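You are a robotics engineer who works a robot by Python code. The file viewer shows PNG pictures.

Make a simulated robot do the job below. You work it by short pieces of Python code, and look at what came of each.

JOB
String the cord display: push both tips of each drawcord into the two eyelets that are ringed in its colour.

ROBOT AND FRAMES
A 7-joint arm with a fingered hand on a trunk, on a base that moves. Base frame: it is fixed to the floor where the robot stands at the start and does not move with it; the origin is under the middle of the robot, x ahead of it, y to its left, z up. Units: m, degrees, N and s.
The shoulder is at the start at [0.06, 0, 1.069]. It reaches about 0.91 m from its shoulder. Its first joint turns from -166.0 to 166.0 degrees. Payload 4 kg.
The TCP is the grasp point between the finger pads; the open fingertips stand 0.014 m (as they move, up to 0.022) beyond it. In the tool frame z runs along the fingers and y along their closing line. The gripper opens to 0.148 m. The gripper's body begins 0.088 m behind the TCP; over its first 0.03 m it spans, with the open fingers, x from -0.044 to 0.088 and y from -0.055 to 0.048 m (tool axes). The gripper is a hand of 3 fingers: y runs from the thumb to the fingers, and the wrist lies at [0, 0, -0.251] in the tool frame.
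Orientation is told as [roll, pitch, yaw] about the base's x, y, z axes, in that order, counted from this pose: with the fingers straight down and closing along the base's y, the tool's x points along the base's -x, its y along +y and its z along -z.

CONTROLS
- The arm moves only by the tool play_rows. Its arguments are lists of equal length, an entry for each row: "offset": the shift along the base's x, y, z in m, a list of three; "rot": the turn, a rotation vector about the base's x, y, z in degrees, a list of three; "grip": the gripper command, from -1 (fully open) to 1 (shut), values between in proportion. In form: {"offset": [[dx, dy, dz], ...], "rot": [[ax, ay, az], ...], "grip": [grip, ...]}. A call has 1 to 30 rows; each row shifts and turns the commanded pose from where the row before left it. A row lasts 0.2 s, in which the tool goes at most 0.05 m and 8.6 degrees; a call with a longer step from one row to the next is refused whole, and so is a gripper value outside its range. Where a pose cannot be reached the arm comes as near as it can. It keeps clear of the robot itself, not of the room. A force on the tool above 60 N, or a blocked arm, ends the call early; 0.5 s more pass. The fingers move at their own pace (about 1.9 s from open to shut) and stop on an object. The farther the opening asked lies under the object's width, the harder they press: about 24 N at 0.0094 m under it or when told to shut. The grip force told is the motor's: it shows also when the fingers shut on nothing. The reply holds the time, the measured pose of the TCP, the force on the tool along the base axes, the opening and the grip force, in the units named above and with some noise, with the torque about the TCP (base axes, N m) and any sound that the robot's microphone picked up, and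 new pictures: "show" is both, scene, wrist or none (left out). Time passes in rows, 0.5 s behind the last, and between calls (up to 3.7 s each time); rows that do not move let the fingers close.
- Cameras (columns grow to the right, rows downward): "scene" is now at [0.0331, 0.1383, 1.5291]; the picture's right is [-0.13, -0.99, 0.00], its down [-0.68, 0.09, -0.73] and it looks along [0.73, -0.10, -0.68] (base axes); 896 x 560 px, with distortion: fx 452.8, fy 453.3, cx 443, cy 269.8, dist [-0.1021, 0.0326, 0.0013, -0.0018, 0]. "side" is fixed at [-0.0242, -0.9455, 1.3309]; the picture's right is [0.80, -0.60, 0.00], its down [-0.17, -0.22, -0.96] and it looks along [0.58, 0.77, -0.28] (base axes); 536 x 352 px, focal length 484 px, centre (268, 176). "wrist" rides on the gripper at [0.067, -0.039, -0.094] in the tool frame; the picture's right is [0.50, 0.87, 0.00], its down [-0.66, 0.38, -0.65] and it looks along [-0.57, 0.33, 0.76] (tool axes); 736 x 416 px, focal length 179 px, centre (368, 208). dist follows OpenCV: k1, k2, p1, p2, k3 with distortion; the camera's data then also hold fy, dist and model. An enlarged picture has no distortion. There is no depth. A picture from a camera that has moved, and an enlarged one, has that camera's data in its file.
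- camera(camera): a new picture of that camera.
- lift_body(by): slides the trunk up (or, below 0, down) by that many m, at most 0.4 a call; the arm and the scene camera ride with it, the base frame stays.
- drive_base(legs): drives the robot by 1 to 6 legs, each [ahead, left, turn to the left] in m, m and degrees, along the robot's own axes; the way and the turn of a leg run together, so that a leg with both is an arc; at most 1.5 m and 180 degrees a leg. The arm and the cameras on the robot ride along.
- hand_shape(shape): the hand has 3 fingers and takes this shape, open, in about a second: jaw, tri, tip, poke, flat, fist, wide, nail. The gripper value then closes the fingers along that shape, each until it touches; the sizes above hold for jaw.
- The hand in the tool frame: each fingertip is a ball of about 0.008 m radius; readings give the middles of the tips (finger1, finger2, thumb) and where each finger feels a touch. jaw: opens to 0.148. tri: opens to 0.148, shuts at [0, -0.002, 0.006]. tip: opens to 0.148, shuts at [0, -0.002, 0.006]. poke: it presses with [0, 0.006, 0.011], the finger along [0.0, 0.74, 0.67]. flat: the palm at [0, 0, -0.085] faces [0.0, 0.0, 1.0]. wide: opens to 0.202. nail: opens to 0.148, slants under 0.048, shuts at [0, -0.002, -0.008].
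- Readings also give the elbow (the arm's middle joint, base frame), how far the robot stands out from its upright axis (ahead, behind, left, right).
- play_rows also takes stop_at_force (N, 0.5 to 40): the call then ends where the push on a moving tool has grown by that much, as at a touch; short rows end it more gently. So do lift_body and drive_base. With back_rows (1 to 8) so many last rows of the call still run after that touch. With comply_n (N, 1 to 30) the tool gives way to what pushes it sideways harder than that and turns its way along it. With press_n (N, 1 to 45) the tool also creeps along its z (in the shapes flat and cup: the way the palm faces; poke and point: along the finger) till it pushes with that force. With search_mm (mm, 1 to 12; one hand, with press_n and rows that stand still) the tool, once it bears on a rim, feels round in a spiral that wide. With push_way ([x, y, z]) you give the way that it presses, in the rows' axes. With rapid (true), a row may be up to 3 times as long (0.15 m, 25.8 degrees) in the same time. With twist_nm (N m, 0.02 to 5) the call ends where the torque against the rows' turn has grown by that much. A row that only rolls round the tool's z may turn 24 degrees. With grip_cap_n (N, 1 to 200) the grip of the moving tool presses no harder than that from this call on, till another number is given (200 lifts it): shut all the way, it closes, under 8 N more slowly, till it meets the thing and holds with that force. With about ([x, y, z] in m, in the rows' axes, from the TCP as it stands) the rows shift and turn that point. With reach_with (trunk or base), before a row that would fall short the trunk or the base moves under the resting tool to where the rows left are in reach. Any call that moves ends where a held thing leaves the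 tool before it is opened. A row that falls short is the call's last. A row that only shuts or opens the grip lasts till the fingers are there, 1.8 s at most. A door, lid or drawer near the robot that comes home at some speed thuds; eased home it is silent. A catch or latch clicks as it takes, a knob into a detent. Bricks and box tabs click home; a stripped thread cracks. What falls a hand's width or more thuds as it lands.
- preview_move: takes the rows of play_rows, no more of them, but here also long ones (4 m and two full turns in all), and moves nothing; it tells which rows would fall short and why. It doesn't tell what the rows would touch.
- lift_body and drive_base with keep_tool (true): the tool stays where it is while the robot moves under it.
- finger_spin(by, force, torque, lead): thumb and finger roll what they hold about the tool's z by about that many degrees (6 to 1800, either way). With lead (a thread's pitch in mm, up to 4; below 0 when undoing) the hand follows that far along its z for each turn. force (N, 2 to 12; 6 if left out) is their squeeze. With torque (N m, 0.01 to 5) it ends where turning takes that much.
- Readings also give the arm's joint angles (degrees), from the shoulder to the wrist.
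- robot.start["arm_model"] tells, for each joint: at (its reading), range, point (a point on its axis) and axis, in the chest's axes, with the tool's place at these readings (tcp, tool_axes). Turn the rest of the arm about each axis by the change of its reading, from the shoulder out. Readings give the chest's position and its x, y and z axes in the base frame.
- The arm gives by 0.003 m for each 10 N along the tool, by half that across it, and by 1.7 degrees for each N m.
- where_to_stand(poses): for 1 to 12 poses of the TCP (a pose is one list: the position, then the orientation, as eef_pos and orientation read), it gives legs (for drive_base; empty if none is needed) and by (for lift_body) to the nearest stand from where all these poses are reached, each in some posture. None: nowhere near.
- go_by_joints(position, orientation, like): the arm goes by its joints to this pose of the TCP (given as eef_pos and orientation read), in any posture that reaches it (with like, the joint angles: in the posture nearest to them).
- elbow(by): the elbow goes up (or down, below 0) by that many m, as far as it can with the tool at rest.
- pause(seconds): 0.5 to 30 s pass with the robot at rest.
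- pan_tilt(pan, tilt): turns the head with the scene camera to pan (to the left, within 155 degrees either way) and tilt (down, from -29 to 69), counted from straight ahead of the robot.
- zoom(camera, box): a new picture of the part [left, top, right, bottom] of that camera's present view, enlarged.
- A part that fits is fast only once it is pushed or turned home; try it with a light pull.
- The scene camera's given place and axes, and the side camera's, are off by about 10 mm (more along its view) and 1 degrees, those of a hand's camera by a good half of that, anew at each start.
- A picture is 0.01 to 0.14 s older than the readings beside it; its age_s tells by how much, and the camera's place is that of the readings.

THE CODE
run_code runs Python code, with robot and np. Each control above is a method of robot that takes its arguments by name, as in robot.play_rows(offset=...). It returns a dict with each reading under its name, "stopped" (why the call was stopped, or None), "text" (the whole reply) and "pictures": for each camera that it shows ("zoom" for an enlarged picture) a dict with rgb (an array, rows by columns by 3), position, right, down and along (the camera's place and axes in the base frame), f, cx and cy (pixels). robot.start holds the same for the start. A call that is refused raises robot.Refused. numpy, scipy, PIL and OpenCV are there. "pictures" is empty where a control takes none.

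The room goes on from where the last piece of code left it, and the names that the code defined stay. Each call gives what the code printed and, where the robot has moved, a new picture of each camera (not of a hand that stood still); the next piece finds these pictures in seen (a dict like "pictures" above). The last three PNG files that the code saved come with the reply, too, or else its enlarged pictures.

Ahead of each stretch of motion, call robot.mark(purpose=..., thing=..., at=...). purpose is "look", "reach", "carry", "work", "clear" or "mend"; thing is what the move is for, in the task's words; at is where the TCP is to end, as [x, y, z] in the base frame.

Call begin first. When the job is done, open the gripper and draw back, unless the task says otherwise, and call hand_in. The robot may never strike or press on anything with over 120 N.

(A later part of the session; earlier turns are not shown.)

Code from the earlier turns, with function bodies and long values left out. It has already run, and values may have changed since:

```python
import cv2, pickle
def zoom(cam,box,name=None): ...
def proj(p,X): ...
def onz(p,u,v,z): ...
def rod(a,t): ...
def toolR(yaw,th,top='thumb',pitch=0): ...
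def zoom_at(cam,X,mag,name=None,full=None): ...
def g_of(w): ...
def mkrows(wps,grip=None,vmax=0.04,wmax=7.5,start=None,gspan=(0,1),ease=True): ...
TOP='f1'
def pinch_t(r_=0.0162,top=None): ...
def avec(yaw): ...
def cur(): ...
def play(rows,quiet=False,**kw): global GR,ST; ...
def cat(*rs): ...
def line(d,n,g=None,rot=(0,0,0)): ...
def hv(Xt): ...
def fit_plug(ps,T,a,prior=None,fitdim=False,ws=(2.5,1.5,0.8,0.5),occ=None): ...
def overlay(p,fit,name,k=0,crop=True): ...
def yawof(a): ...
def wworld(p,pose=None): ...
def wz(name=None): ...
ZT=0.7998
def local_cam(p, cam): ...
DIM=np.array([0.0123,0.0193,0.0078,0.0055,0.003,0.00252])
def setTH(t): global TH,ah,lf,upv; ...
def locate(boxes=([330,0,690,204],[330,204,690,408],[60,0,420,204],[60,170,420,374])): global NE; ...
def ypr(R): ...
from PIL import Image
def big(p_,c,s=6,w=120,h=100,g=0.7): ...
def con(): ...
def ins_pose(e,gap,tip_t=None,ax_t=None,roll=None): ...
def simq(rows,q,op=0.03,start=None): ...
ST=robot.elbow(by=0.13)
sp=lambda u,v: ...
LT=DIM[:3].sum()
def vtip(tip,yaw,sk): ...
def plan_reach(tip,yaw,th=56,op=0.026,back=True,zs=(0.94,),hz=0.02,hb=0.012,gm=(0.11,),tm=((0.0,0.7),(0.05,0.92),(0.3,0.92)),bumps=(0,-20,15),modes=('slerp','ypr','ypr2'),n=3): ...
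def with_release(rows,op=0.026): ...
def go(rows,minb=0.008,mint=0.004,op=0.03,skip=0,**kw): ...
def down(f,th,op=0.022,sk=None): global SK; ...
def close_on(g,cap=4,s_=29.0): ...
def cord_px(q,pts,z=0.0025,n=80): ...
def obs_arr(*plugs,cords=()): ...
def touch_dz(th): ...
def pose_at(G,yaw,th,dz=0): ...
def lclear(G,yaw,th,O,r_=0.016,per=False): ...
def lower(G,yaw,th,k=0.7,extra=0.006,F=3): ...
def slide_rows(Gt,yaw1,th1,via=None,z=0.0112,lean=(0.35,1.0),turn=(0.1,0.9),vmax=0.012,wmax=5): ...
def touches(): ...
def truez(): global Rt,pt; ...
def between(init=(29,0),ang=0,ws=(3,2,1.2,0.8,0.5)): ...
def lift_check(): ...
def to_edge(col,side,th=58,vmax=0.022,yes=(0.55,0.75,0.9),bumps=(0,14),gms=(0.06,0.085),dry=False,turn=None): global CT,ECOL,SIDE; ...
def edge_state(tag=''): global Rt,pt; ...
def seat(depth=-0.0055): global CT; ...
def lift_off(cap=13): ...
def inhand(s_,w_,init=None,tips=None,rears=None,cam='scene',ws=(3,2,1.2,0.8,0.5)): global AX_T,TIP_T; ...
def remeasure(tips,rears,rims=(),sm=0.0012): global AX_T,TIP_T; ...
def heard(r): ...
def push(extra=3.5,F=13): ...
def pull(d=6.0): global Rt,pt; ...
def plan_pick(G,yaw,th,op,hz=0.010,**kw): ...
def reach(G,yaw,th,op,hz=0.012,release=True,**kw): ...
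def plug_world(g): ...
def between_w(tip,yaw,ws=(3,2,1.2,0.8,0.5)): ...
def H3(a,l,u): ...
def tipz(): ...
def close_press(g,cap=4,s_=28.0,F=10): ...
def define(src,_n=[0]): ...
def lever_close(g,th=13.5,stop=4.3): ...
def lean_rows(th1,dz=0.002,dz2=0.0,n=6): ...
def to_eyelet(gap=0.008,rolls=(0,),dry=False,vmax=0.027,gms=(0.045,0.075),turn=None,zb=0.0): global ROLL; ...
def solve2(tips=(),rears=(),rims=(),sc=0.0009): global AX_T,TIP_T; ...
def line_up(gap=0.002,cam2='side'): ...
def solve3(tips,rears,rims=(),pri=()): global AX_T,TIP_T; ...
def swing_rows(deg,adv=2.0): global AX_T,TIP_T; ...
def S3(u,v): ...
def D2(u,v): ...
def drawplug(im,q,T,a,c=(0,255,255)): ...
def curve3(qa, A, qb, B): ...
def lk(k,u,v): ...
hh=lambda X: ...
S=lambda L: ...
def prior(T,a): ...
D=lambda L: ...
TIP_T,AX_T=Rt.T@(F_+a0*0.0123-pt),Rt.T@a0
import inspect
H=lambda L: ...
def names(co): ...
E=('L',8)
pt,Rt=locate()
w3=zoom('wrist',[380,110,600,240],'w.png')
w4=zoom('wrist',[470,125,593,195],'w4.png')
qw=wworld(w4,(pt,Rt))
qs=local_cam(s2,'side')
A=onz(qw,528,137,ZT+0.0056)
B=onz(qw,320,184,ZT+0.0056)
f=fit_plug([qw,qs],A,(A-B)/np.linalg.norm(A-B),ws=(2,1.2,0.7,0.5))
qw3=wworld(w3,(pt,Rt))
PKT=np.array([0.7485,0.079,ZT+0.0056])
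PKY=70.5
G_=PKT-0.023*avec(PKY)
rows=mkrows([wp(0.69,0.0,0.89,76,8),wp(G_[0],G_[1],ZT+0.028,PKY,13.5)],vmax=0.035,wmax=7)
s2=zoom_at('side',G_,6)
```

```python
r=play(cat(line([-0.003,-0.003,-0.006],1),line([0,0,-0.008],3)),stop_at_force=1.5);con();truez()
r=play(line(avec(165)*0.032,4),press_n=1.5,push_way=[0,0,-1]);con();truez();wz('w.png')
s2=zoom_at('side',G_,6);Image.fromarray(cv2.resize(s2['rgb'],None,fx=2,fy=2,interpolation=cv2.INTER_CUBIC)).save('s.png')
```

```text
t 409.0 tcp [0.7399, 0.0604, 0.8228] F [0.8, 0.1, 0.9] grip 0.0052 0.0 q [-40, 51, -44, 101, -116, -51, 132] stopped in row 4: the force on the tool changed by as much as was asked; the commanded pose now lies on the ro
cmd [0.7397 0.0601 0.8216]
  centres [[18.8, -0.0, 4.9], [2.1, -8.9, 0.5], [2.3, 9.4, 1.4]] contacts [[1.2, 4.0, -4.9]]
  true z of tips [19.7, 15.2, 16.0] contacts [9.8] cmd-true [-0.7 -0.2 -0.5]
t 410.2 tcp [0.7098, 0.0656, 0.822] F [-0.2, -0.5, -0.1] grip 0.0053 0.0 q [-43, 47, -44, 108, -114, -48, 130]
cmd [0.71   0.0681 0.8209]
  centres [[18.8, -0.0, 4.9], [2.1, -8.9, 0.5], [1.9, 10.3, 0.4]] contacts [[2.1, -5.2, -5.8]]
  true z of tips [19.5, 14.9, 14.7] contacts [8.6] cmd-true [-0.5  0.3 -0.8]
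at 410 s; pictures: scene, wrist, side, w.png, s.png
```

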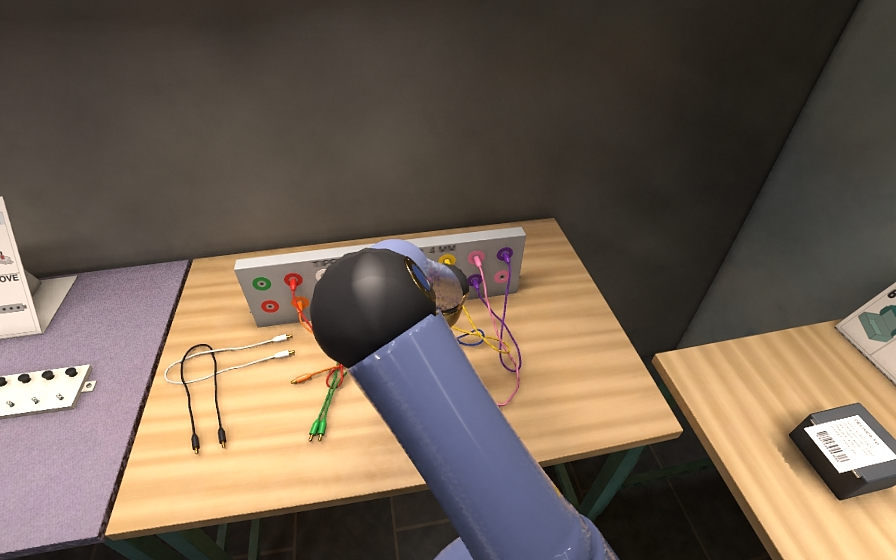

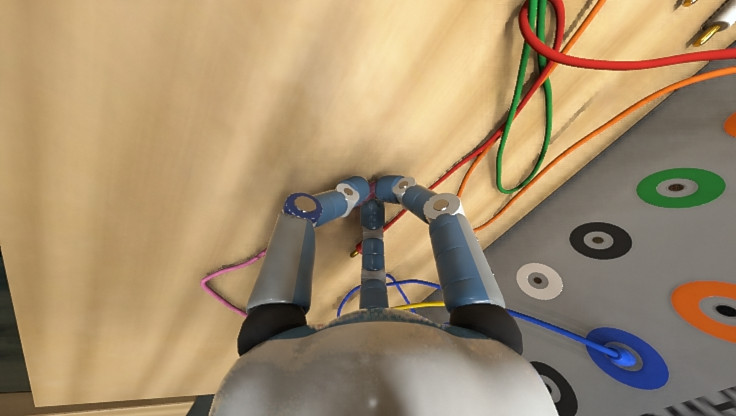

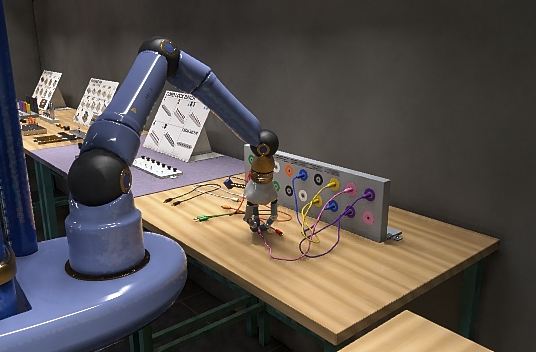

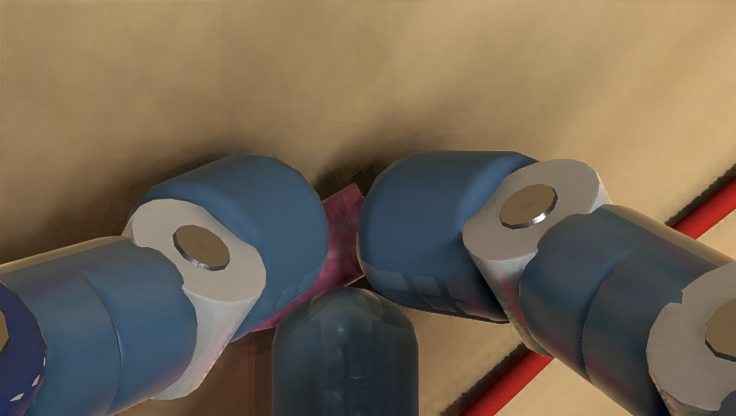

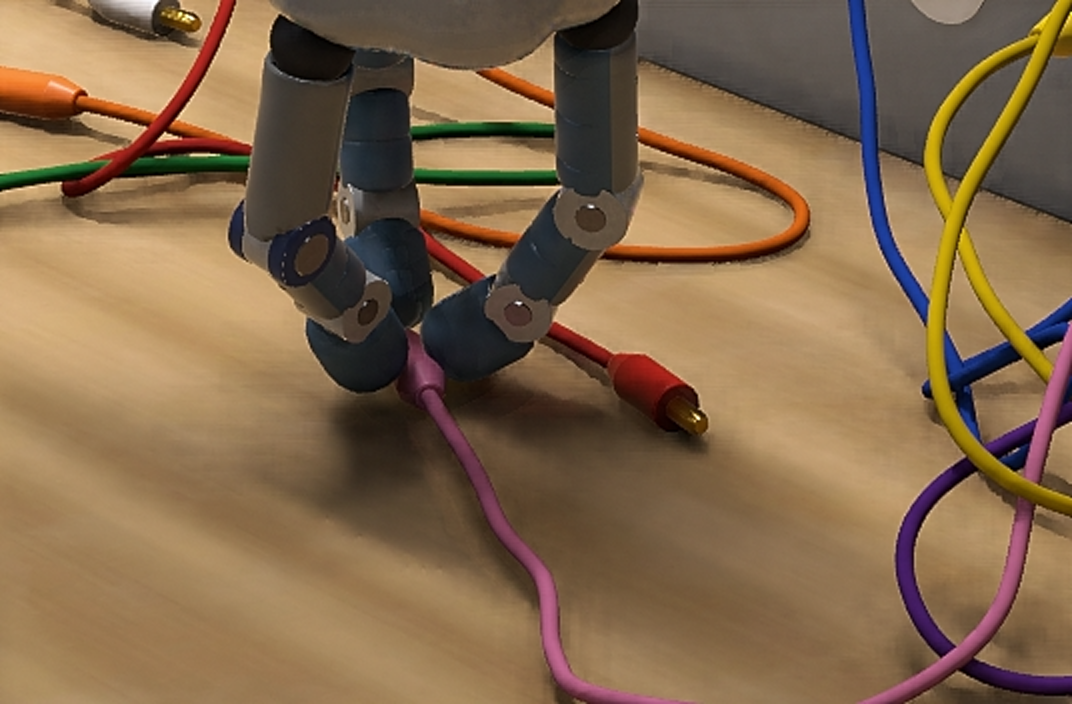

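```python
robot.mark(purpose='reach',thing='pink drawcord tip',at=(cur()[0]-avec(70)*0.007-[0,0,0.008]).tolist())
play(cat(line([0,0,0.003],1,g_of(0.012)),line(-avec(70)*0.006+[0,0,0.002],1,g_of(0.019))),grip_cap_n=4);truez()
g=fit_below(PKT+avec(165)*0.031,73)
```

```text
t 411.3 tcp [0.7072, 0.0635, 0.8273] F [0.8, 0.3, -0.7] grip 0.0177 0.1 q [-43, 47, -44, 108, -115, -48, 130]
  pose fix [ 0.4  1.2 -0.8  1.   1.  -4.1] max res 5.9
  true z of tips [24.6, 17.8, 18.7] contacts [] cmd-true [ 0.5 -1.8 -0.1]
tip [ 33.8  -0.6 -13. ] at 27 [  7.1  -4.2 -13. ] yaw 7.8 pitch -0.0 44 32
at 412 s; pictures: scene, wrist, side, a.png
```

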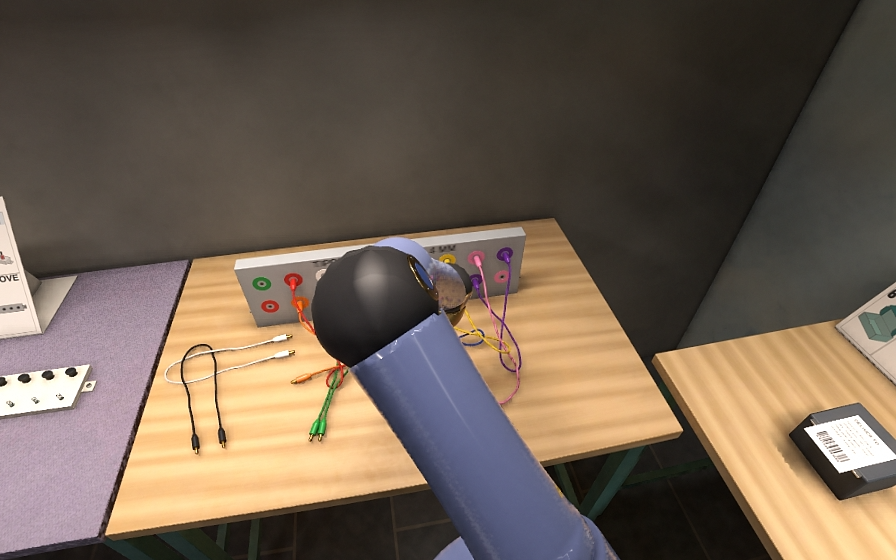

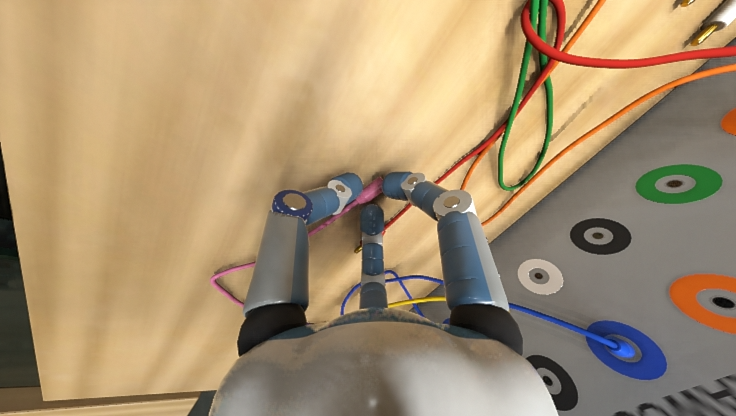

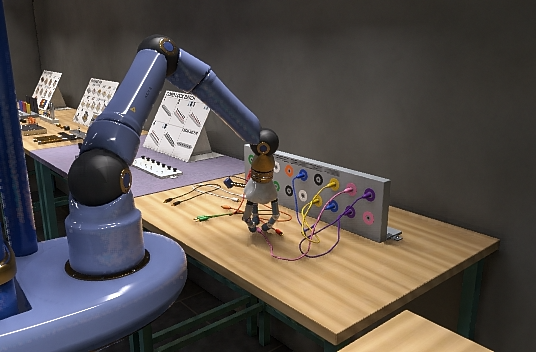

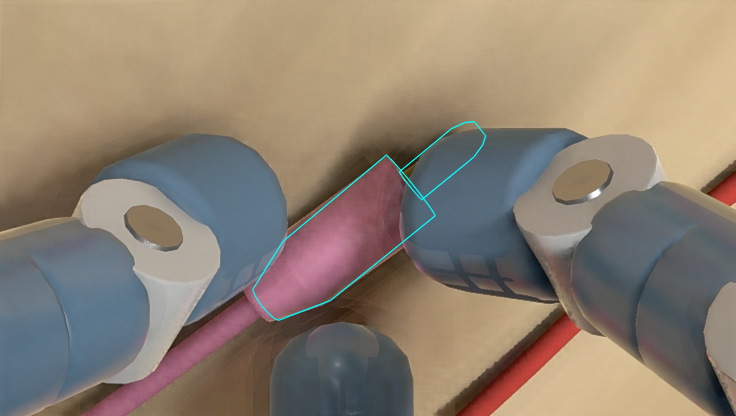

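```python
truez();w_=wz();s2=zoom_at('side',pt,6);qs=local_cam(s2,'side');w2=dict(w_);w2['rgb']=(255*(w_['rgb']/255)**0.7).astype('uint8');qw=wworld(w2,(pt,Rt))
f=fit_plug([qs,qw],pt+Rt@g['T'],Rt@g['a'],ws=(2,1.2,0.7,0.5));print(f['T'],f['a'],yawof(f['a']),f['n'],f['inl'],hv(Rt.T@(f['T']-pt)),(f['T'][2]-ZT)*1000)
Image.fromarray(np.hstack([cv2.resize(overlay(q,f,None,k),(600,480)) for k,q in enumerate([qs,qw])])).save('a.png');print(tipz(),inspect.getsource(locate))
```

```text
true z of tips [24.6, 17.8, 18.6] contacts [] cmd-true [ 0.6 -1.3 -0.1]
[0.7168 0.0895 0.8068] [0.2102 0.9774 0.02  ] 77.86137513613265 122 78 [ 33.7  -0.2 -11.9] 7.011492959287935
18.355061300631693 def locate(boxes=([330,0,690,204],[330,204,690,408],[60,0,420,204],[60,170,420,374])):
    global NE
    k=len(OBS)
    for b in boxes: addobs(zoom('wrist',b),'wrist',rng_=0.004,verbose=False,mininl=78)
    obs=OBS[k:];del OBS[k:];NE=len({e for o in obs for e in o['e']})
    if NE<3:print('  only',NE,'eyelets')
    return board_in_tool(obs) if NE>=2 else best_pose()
at 412 s; pictures: a.png
```

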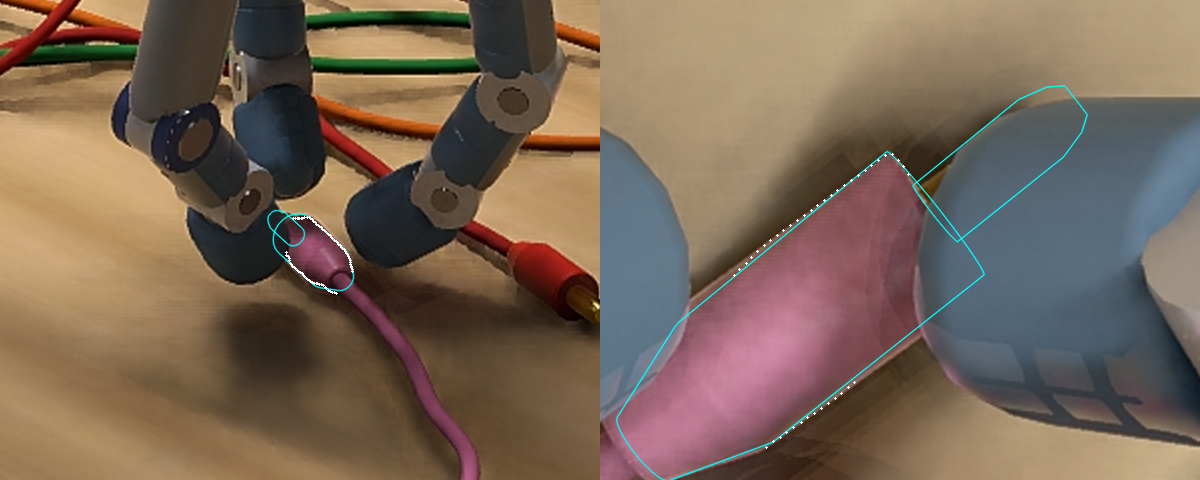

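```python
g['T']=(g['T']+Rt.T@(f['T']-pt))/2
lever_close(g)
```

```text
shift [ 5.8  3.2 -2.9] turn 7.8 height 18.4
t 414.4 tcp [0.7137, 0.0665, 0.8164] F [-0.3, 2.1, 3.1] grip 0.0187 4.2 q [-41, 49, -42, 105, -116, -50, 124]
  centres [[23.7, 0.4, 6.4], [-0.1, -12.7, 1.1], [0.6, 13.6, 0.9]] contacts [[22.2, -0.5, -1.1], [-0.3, -4.7, 1.3], [0.9, 6.3, 0.6]]
  true z of tips [15.7, 10.3, 10.0] contacts [8.1, 10.5, 9.8] cmd-true [ 0.1 -1.1 -2.3]
at 414 s; pictures: scene, wrist, side, a.png
```

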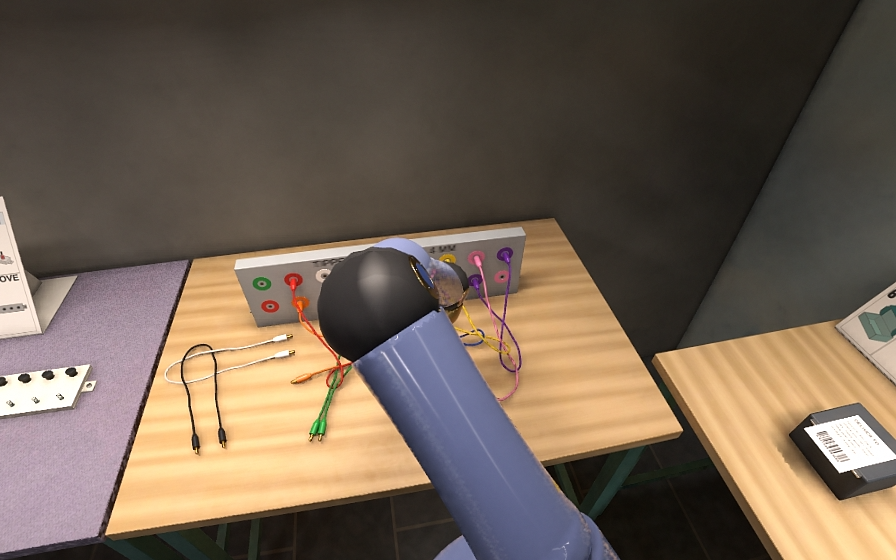

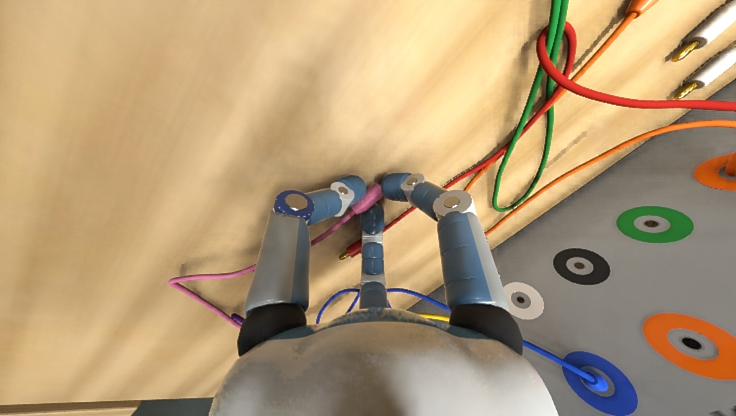

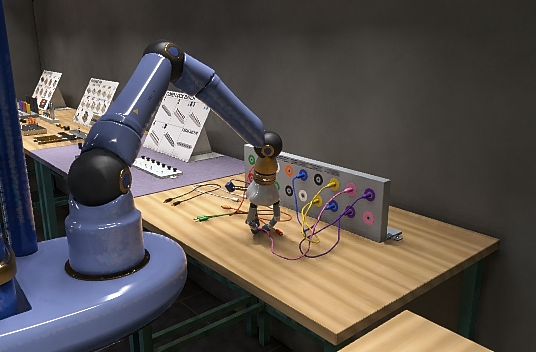

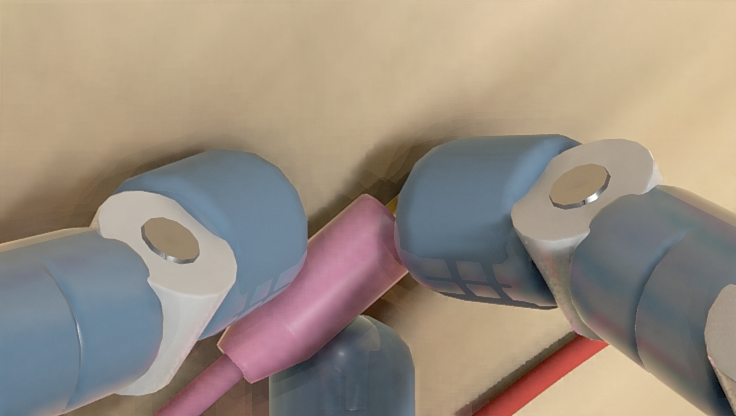

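```python
lean_up(50,-25)
s2=zoom_at('side',pt,6);Image.fromarray(cv2.resize(s2['rgb'],None,fx=2,fy=2,interpolation=cv2.INTER_CUBIC)).save('s.png');c3=zoom('scene',[420,240,560,420],'c.png')
```

```text
rows 8 clear board 0.118 table -0.003 ik True min|q6| 50 end [-18, 46, -25, 127, -63, -60, 82]
t 416.4 tcp [0.7113, 0.0602, 0.8197] F [0.4, 1.2, -0.2] grip 0.0169 2.6 q [-18, 46, -26, 127, -63, -60, 82]
  centres [[12.7, -0.0, 15.8], [-0.9, -12.1, 0.5], [0.4, 12.0, 1.5]] contacts [[0.2, -4.9, 1.2], [1.1, 6.7, 2.4]]
  true z of tips [26.2, 10.9, 12.0] contacts [11.6, 12.8] cmd-true [0.3 0.2 0. ]
at 416 s; pictures: scene, wrist, side, a.png, s.png, c.png
```

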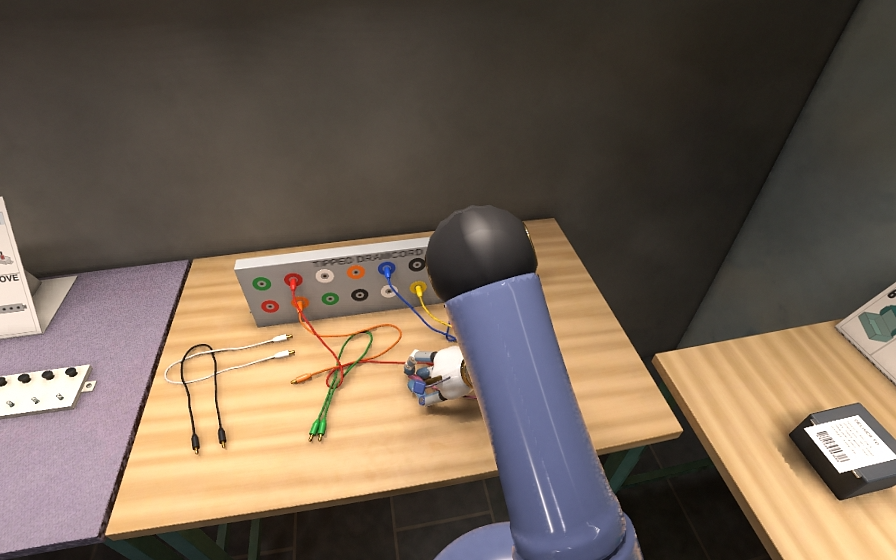

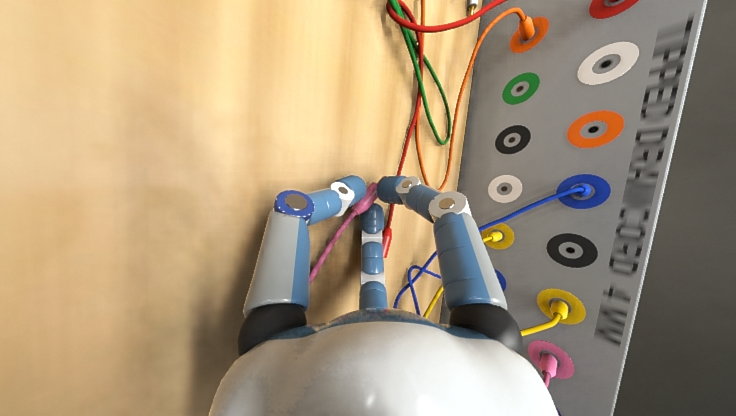

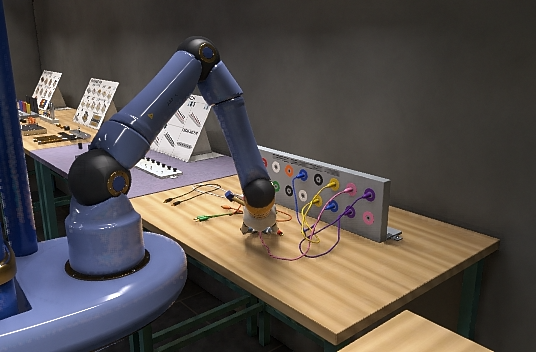

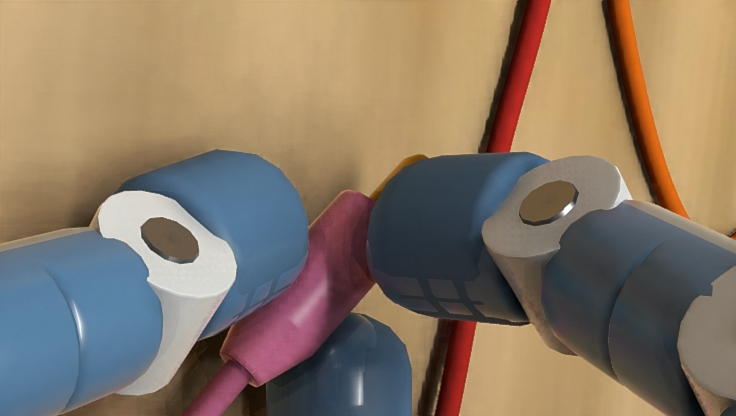

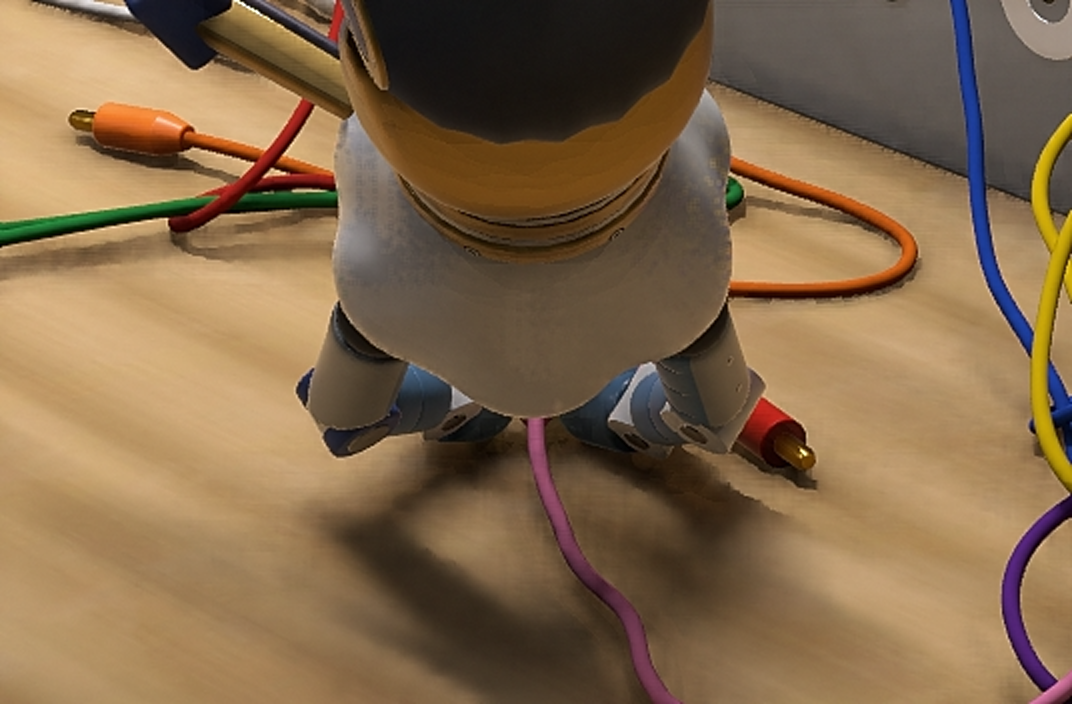

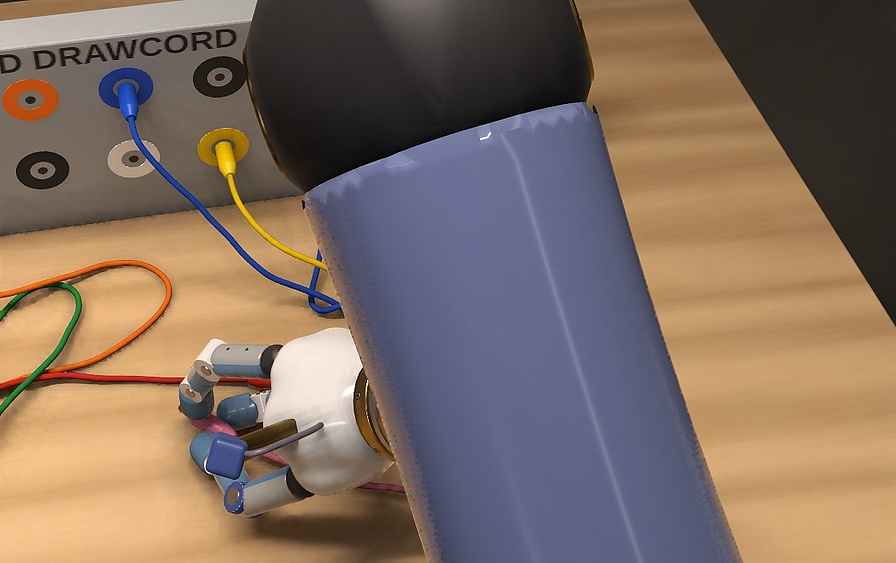

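```python
def wpr(x,y,z,yaw,th,roll):
    R=rod(avec(yaw),np.radians(-roll))@toolR(yaw,th,TOP);return (np.array([x,y,z])-R@pinch_t(),R)
print(ypr(ins_pose(E,0.012,roll=-23)[1]),ypr(wpr(0,0,0,3.5,50,-23)[1]))
W=[wpr(0.70,0.035,0.85,42,50,-2),wpr(0.685,-0.06,0.885,25,51,-10),wpr(0.715,-0.165,0.888,12,52,-18),wpr(0.79,-0.178,0.872,6,53,-23)]
rows=carry_by(W,gap=0.035,roll=-23,dry=True)
s3=zoom('side',[275,170,395,262]);Image.fromarray(cv2.resize(s3['rgb'],None,fx=2,fy=2,interpolation=cv2.INTER_CUBIC)).save('s.png')
```

```text
[  5.039   -3.6854 -23.0504] [  3.5  -0.  -23. ]
  rows 15 board 0.020 table 0.017 ik True q6 50 margin 7 step 7 [ -1.  49. -29. 104. -69. -50. 140.]
  tip gap [178 184 190 195 199 200 198 192 182 159 130 101  73  46  35]
at 416 s; pictures: s.png
```

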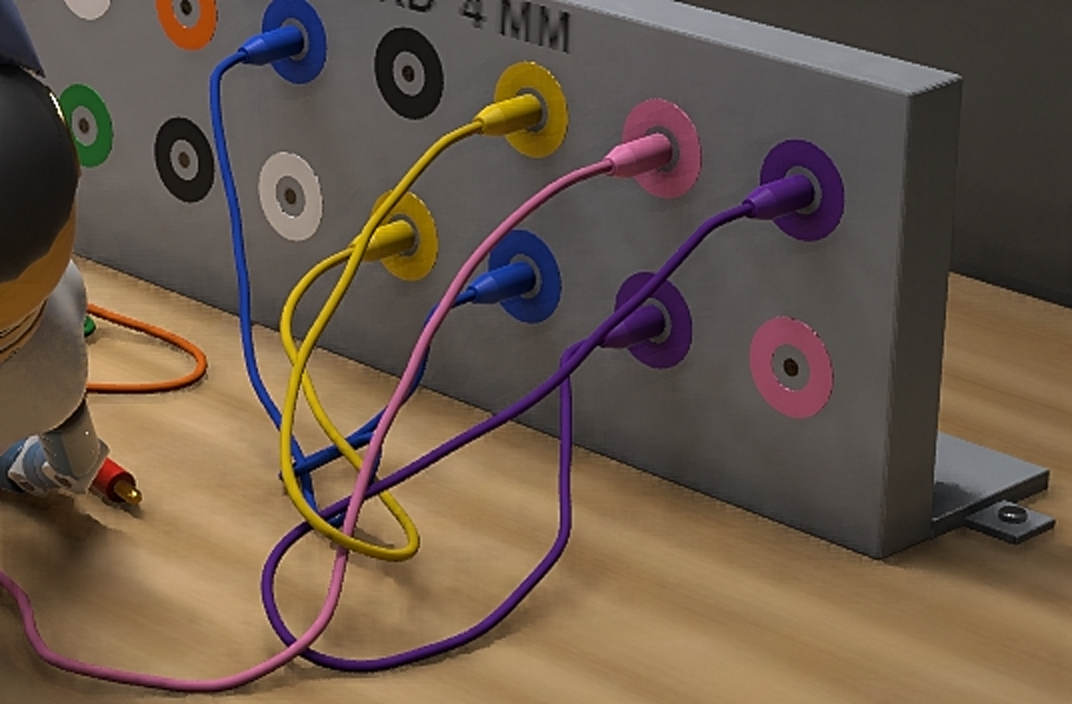

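```python
carry_by(W,gap=0.025,roll=-23,grip_cap_n=9)
s3=zoom('side',[300,165,400,231]);Image.fromarray(cv2.resize(s3['rgb'],None,fx=2,fy=2,interpolation=cv2.INTER_CUBIC)).save('s.png')
```

```text
rows 16 clear board 0.016 table 0.016 ik True min|q6| 50 end [-1, 50, -29, 101, -70, -50, 141]
t 420.1 tcp [0.8648, -0.1536, 0.8667] F [0.2, -0.9, -0.6] grip 0.0125 5.5 q [-1, 50, -30, 102, -70, -51, 141]
  centres [[10.3, -0.6, 15.1], [0.9, -11.5, 1.7], [1.6, 10.6, 2.0]] contacts [[14.5, -1.6, 7.8], [0.2, -5.9, 1.8], [0.1, 5.6, 1.9]]
hole - tip [25.3  0.7  2.6] axis [ 1.     -0.0076 -0.0005] cmd-true [0.3 0.4 2.6]
at 420 s; pictures: scene, wrist, side, a.png, s.png
```

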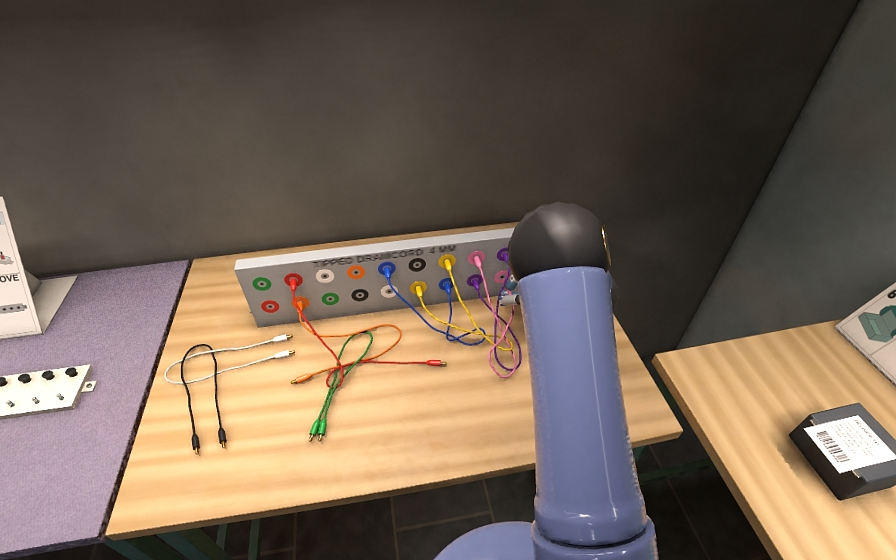

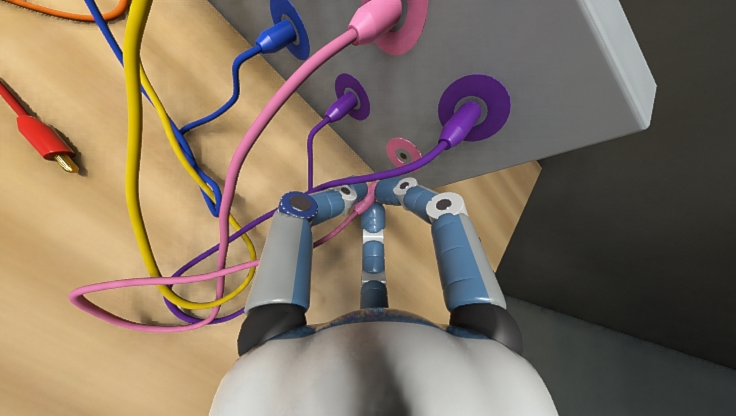

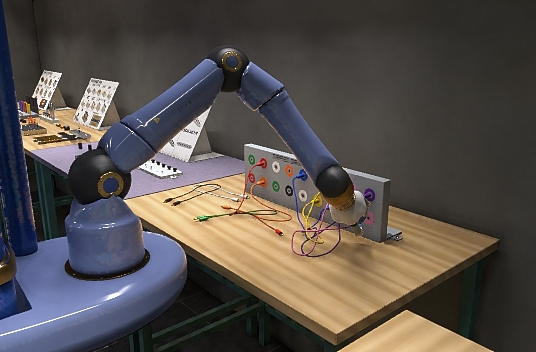

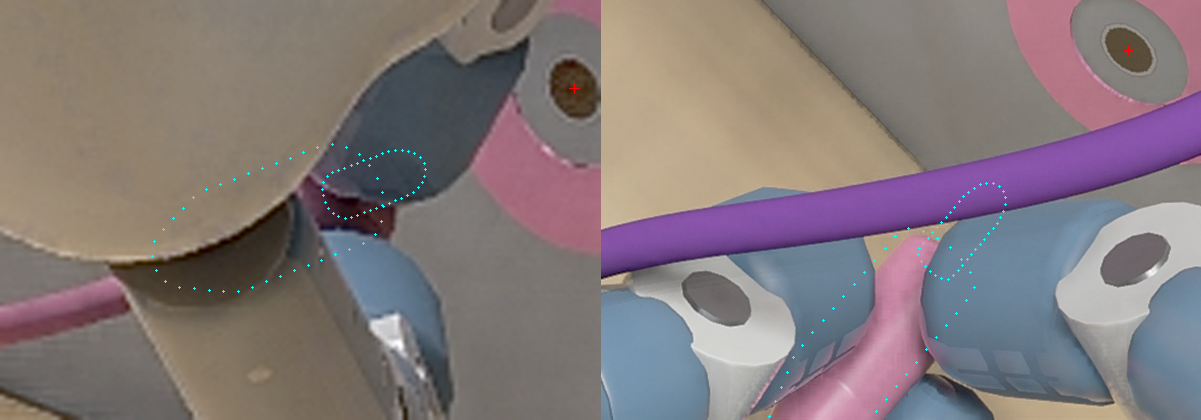

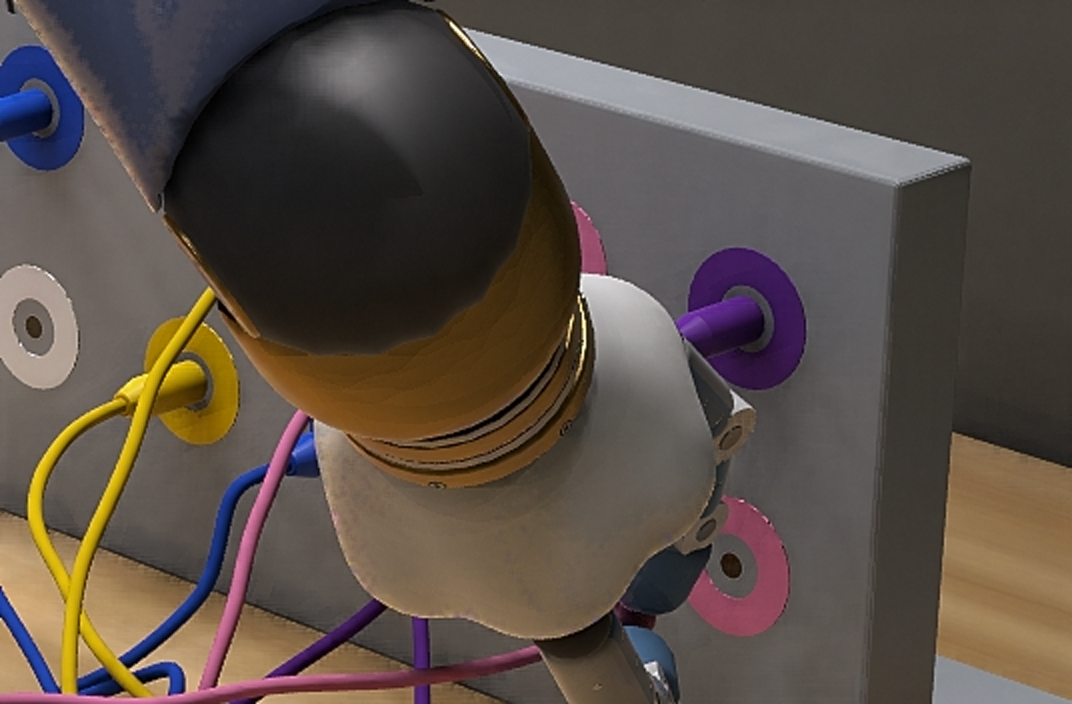

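```python
w1=zoom('wrist',[315,160,438,230]);Image.fromarray(big(w1,(340,200),3,340,300,0.7)).save('w.png')
s1=zoom_at('side',pt,6);qs=local_cam(s1,'side');cc_=proj(qs,pt+Rt@(TIP_T-0.012*AX_T))[0];Image.fromarray(big(s1,cc_,7,130,110,0.55)).save('s.png')
c1=zoom_at('scene',pt,6,'c.png')
```

```text
origin 170 50 3
origin 218 128 7
at 420 s; pictures: w.png, s.png, c.png
```

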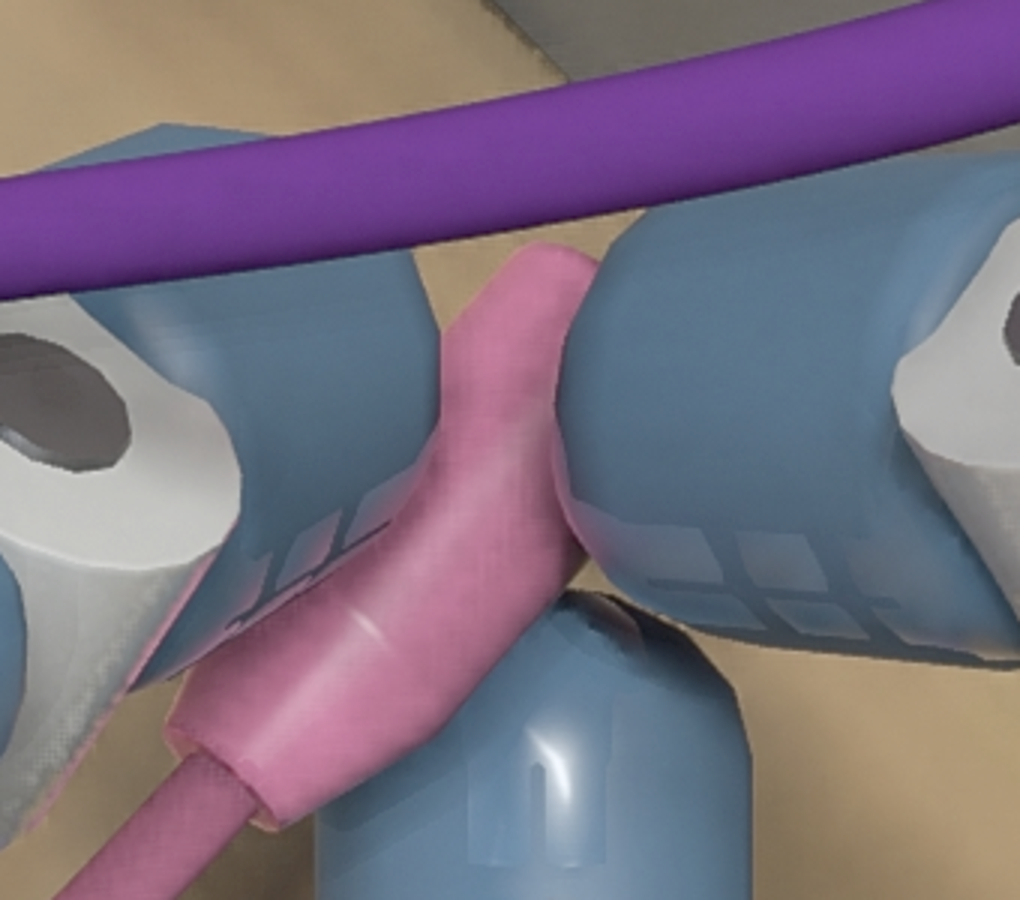

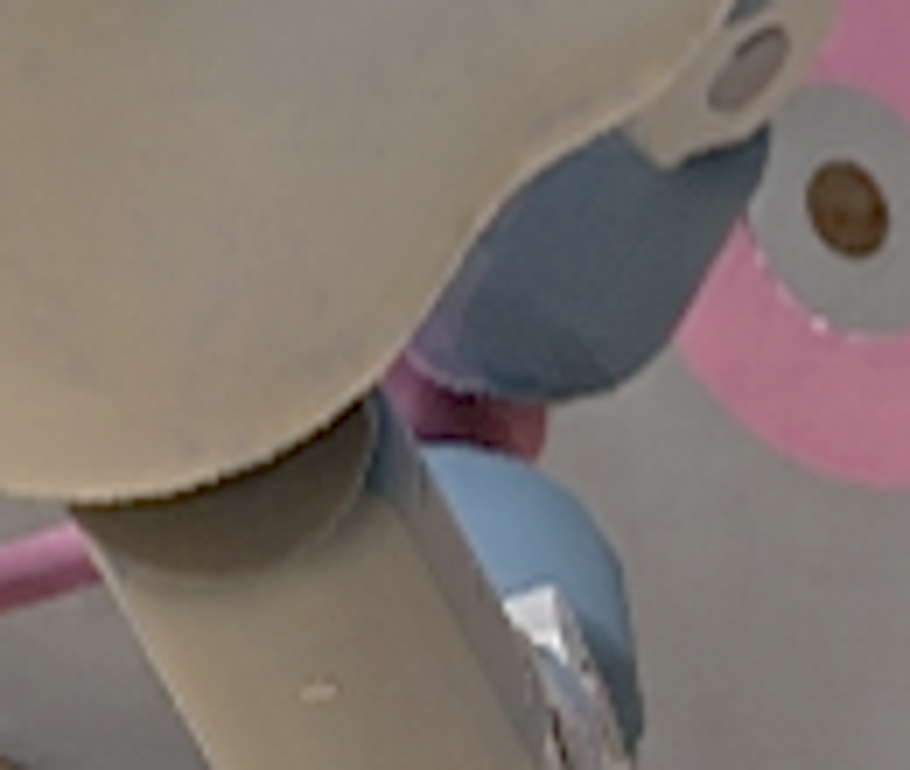

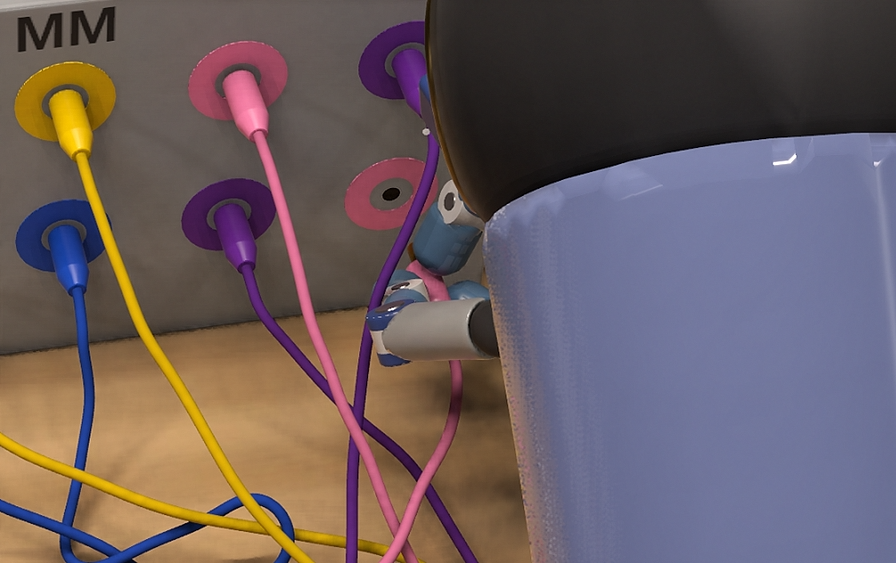

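```python
print(DIM,LT)
Image.fromarray(big(c1,(430,275),9,110,100,0.6)).save('c.png')
```

```text
[0.0123 0.0193 0.0078 0.0055 0.003  0.0025] 0.039400000000000004
origin 375 225 9
at 420 s; pictures: c.png
```

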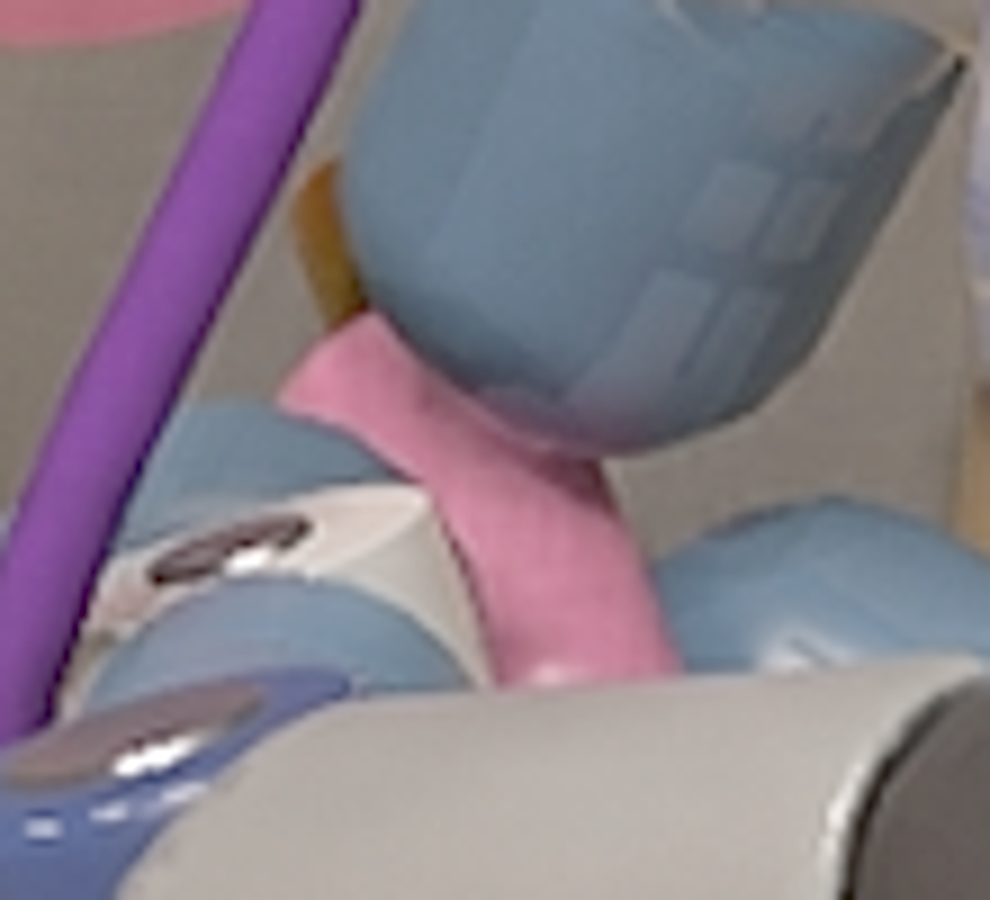

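```python
define('''
def silfit(P,T0,a0,m=None,sm=0.001,scale=True):
    # P: (camera, part 0 sleeve / 1 pin / 2 rear centre / 3 tip, uv)
    def un(x):
        a=x[3:6]/np.linalg.norm(x[3:6]);D=DIM*np.array([1,1+x[6],1+x[6],1+x[7],1+x[7],1]);return x[:3]/1000,a,D
    def res(x):
        T,a,D=un(x);o=[(np.linalg.norm(x[3:6])-1)*30,x[6]/(0.03 if scale else 1e-3),x[7]/(0.04 if scale else 1e-3)]
        if m is not None:o+=list(np.cross(m-T,a)/sm)
        for q,k,uv in P:
            s=np.linalg.norm(T-q['position'])/q['f']/(0.0002 if np.linalg.norm(T-q['position'])<0.3 else 0.0004)
            if k<2:o.append(sdist(hulls(q,T,a,D)[k],np.array([uv],float))[0][0]*s)
            else:o+=list((proj(q,T-a*D[:3].sum()*(k==2))[0]-uv)*s)
        return np.array(o)
    s=least_squares(res,np.r_[T0*1000,a0,0,0],loss='soft_l1');T,a,D=un(s.x);sd=np.sqrt(np.diag(np.linalg.inv(s.jac.T@s.jac)))
    print('  hole-tip',bv(eye(*E)-T),'axis',bv(a)/1000,'hand',hv(Rt.T@(T-pt)),'off z %.1f'%np.degrees(np.arccos(a@Rt[:,2])),'scale',s.x[6:].round(3),'sd',sd[:3].round(1),'res',np.abs(s.fun).max().round(1))
    return dict(T=T,a=a,D=D,E=[([],)]*4)
def midlow():
    ft=np.array(ST['fingertips']);return pt+Rt@((ft[LOW[0]]+ft[LOW[1]])/2)
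''')
qw=wworld(w1,(pt,Rt));qc=local_cam(c1,'scene')
def cl(q,o,s,k,L):return [(q,k,(np.array(u)+0.5)/s-0.5+o) for u in L]
P=cl(qw,(170,50),3,0,[(442,332),(480,288),(520,248),(545,243),(598,262),(585,560),(520,640),(450,725),(370,775),(280,828),(168,730),(190,672)])+cl(qw,(170,50),3,2,[(222,778)])+cl(qc,(375,225),9,0,[(280,400),(310,355),(368,312),(600,465),(645,560),(682,665)])+cl(qc,(375,225),9,1,[(330,325),(297,220),(305,185),(335,158)])+cl(qs,(218,128),7,0,[(547,410),(543,450)])
f=silfit(P,pt+Rt@TIP_T,Rt@AX_T,midlow(),0.002)
Image.fromarray(np.hstack([cv2.resize(overlay(q,f,None,k),(500,400)) for k,q in enumerate([qw,qc,qs])])).save('a.png')
```

```text
hole-tip [25.6 -0.7  1.6] axis [0.9991 0.007  0.0419] hand [28.8 -0.9  3.8] off z 46.6 scale [0.022 0.069] sd [0.3 0.2 0.6] res 1.7
at 420 s; pictures: a.png
```

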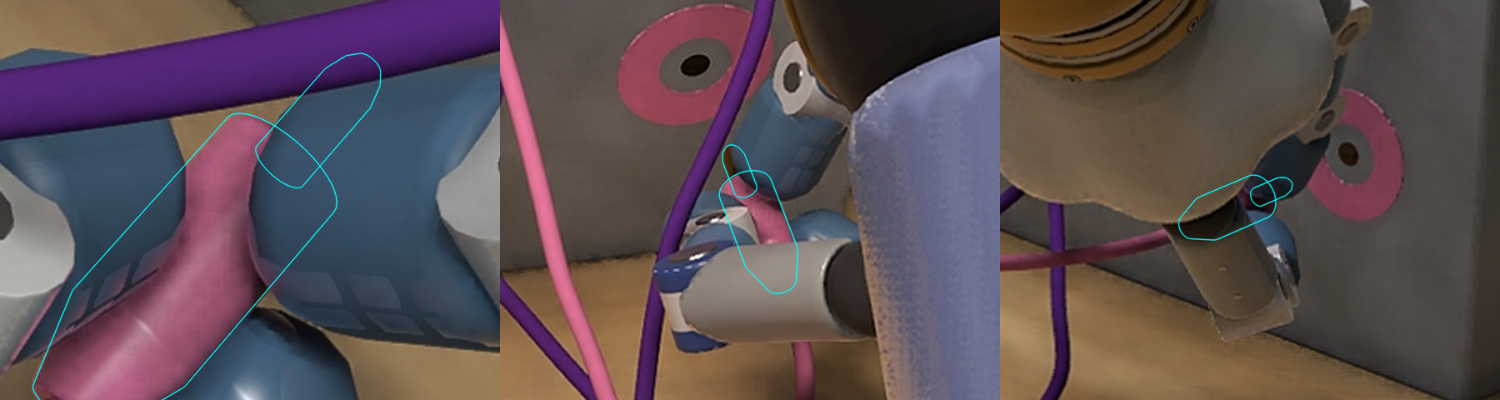

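```python
TIP_T,AX_T=Rt.T@(f['T']-pt),Rt.T@f['a']
define(inspect.getsource(aim).replace("n,rv,u=bframe();","n,rv,u=bframe();u=-(Rt[:,2]-n*(Rt[:,2]@n));u/=np.linalg.norm(u);").replace("vmax=0.008","vmax=0.009"))
aim(0.0025,cam2='scene')
w1=zoom('wrist',[315,150,438,220]);Image.fromarray(big(w1,(380,200),3,340,300,0.7)).save('w.png')
c1=zoom_at('scene',pt,6);qc=local_cam(c1,'scene');Image.fromarray(big(c1,proj(qc,pt+Rt@(TIP_T-0.012*AX_T))[0],8,120,110,0.6)).save('c.png')
```

```text
t 421.3 tcp [0.8862, -0.1518, 0.8686] F [-1.0, 0.3, -0.2] grip 0.0118 3.4 q [-2, 52, -29, 99, -67, -49, 142]
  centres [[11.2, -0.1, 14.5], [0.9, -12.2, 2.4], [1.1, 12.4, 0.9]] contacts [[14.6, -1.9, 7.7], [1.8, -5.2, 1.7], [0.9, 6.2, 1.7]]
hole - tip [ 3.3 -1.1 -2.3] axis [0.997  0.0346 0.0696] cmd-true [ 1.1 -0.6  0.2]
origin 210 50 3
origin 365 211 8
at 421 s; pictures: scene, wrist, side, a.png, w.png, c.png
```

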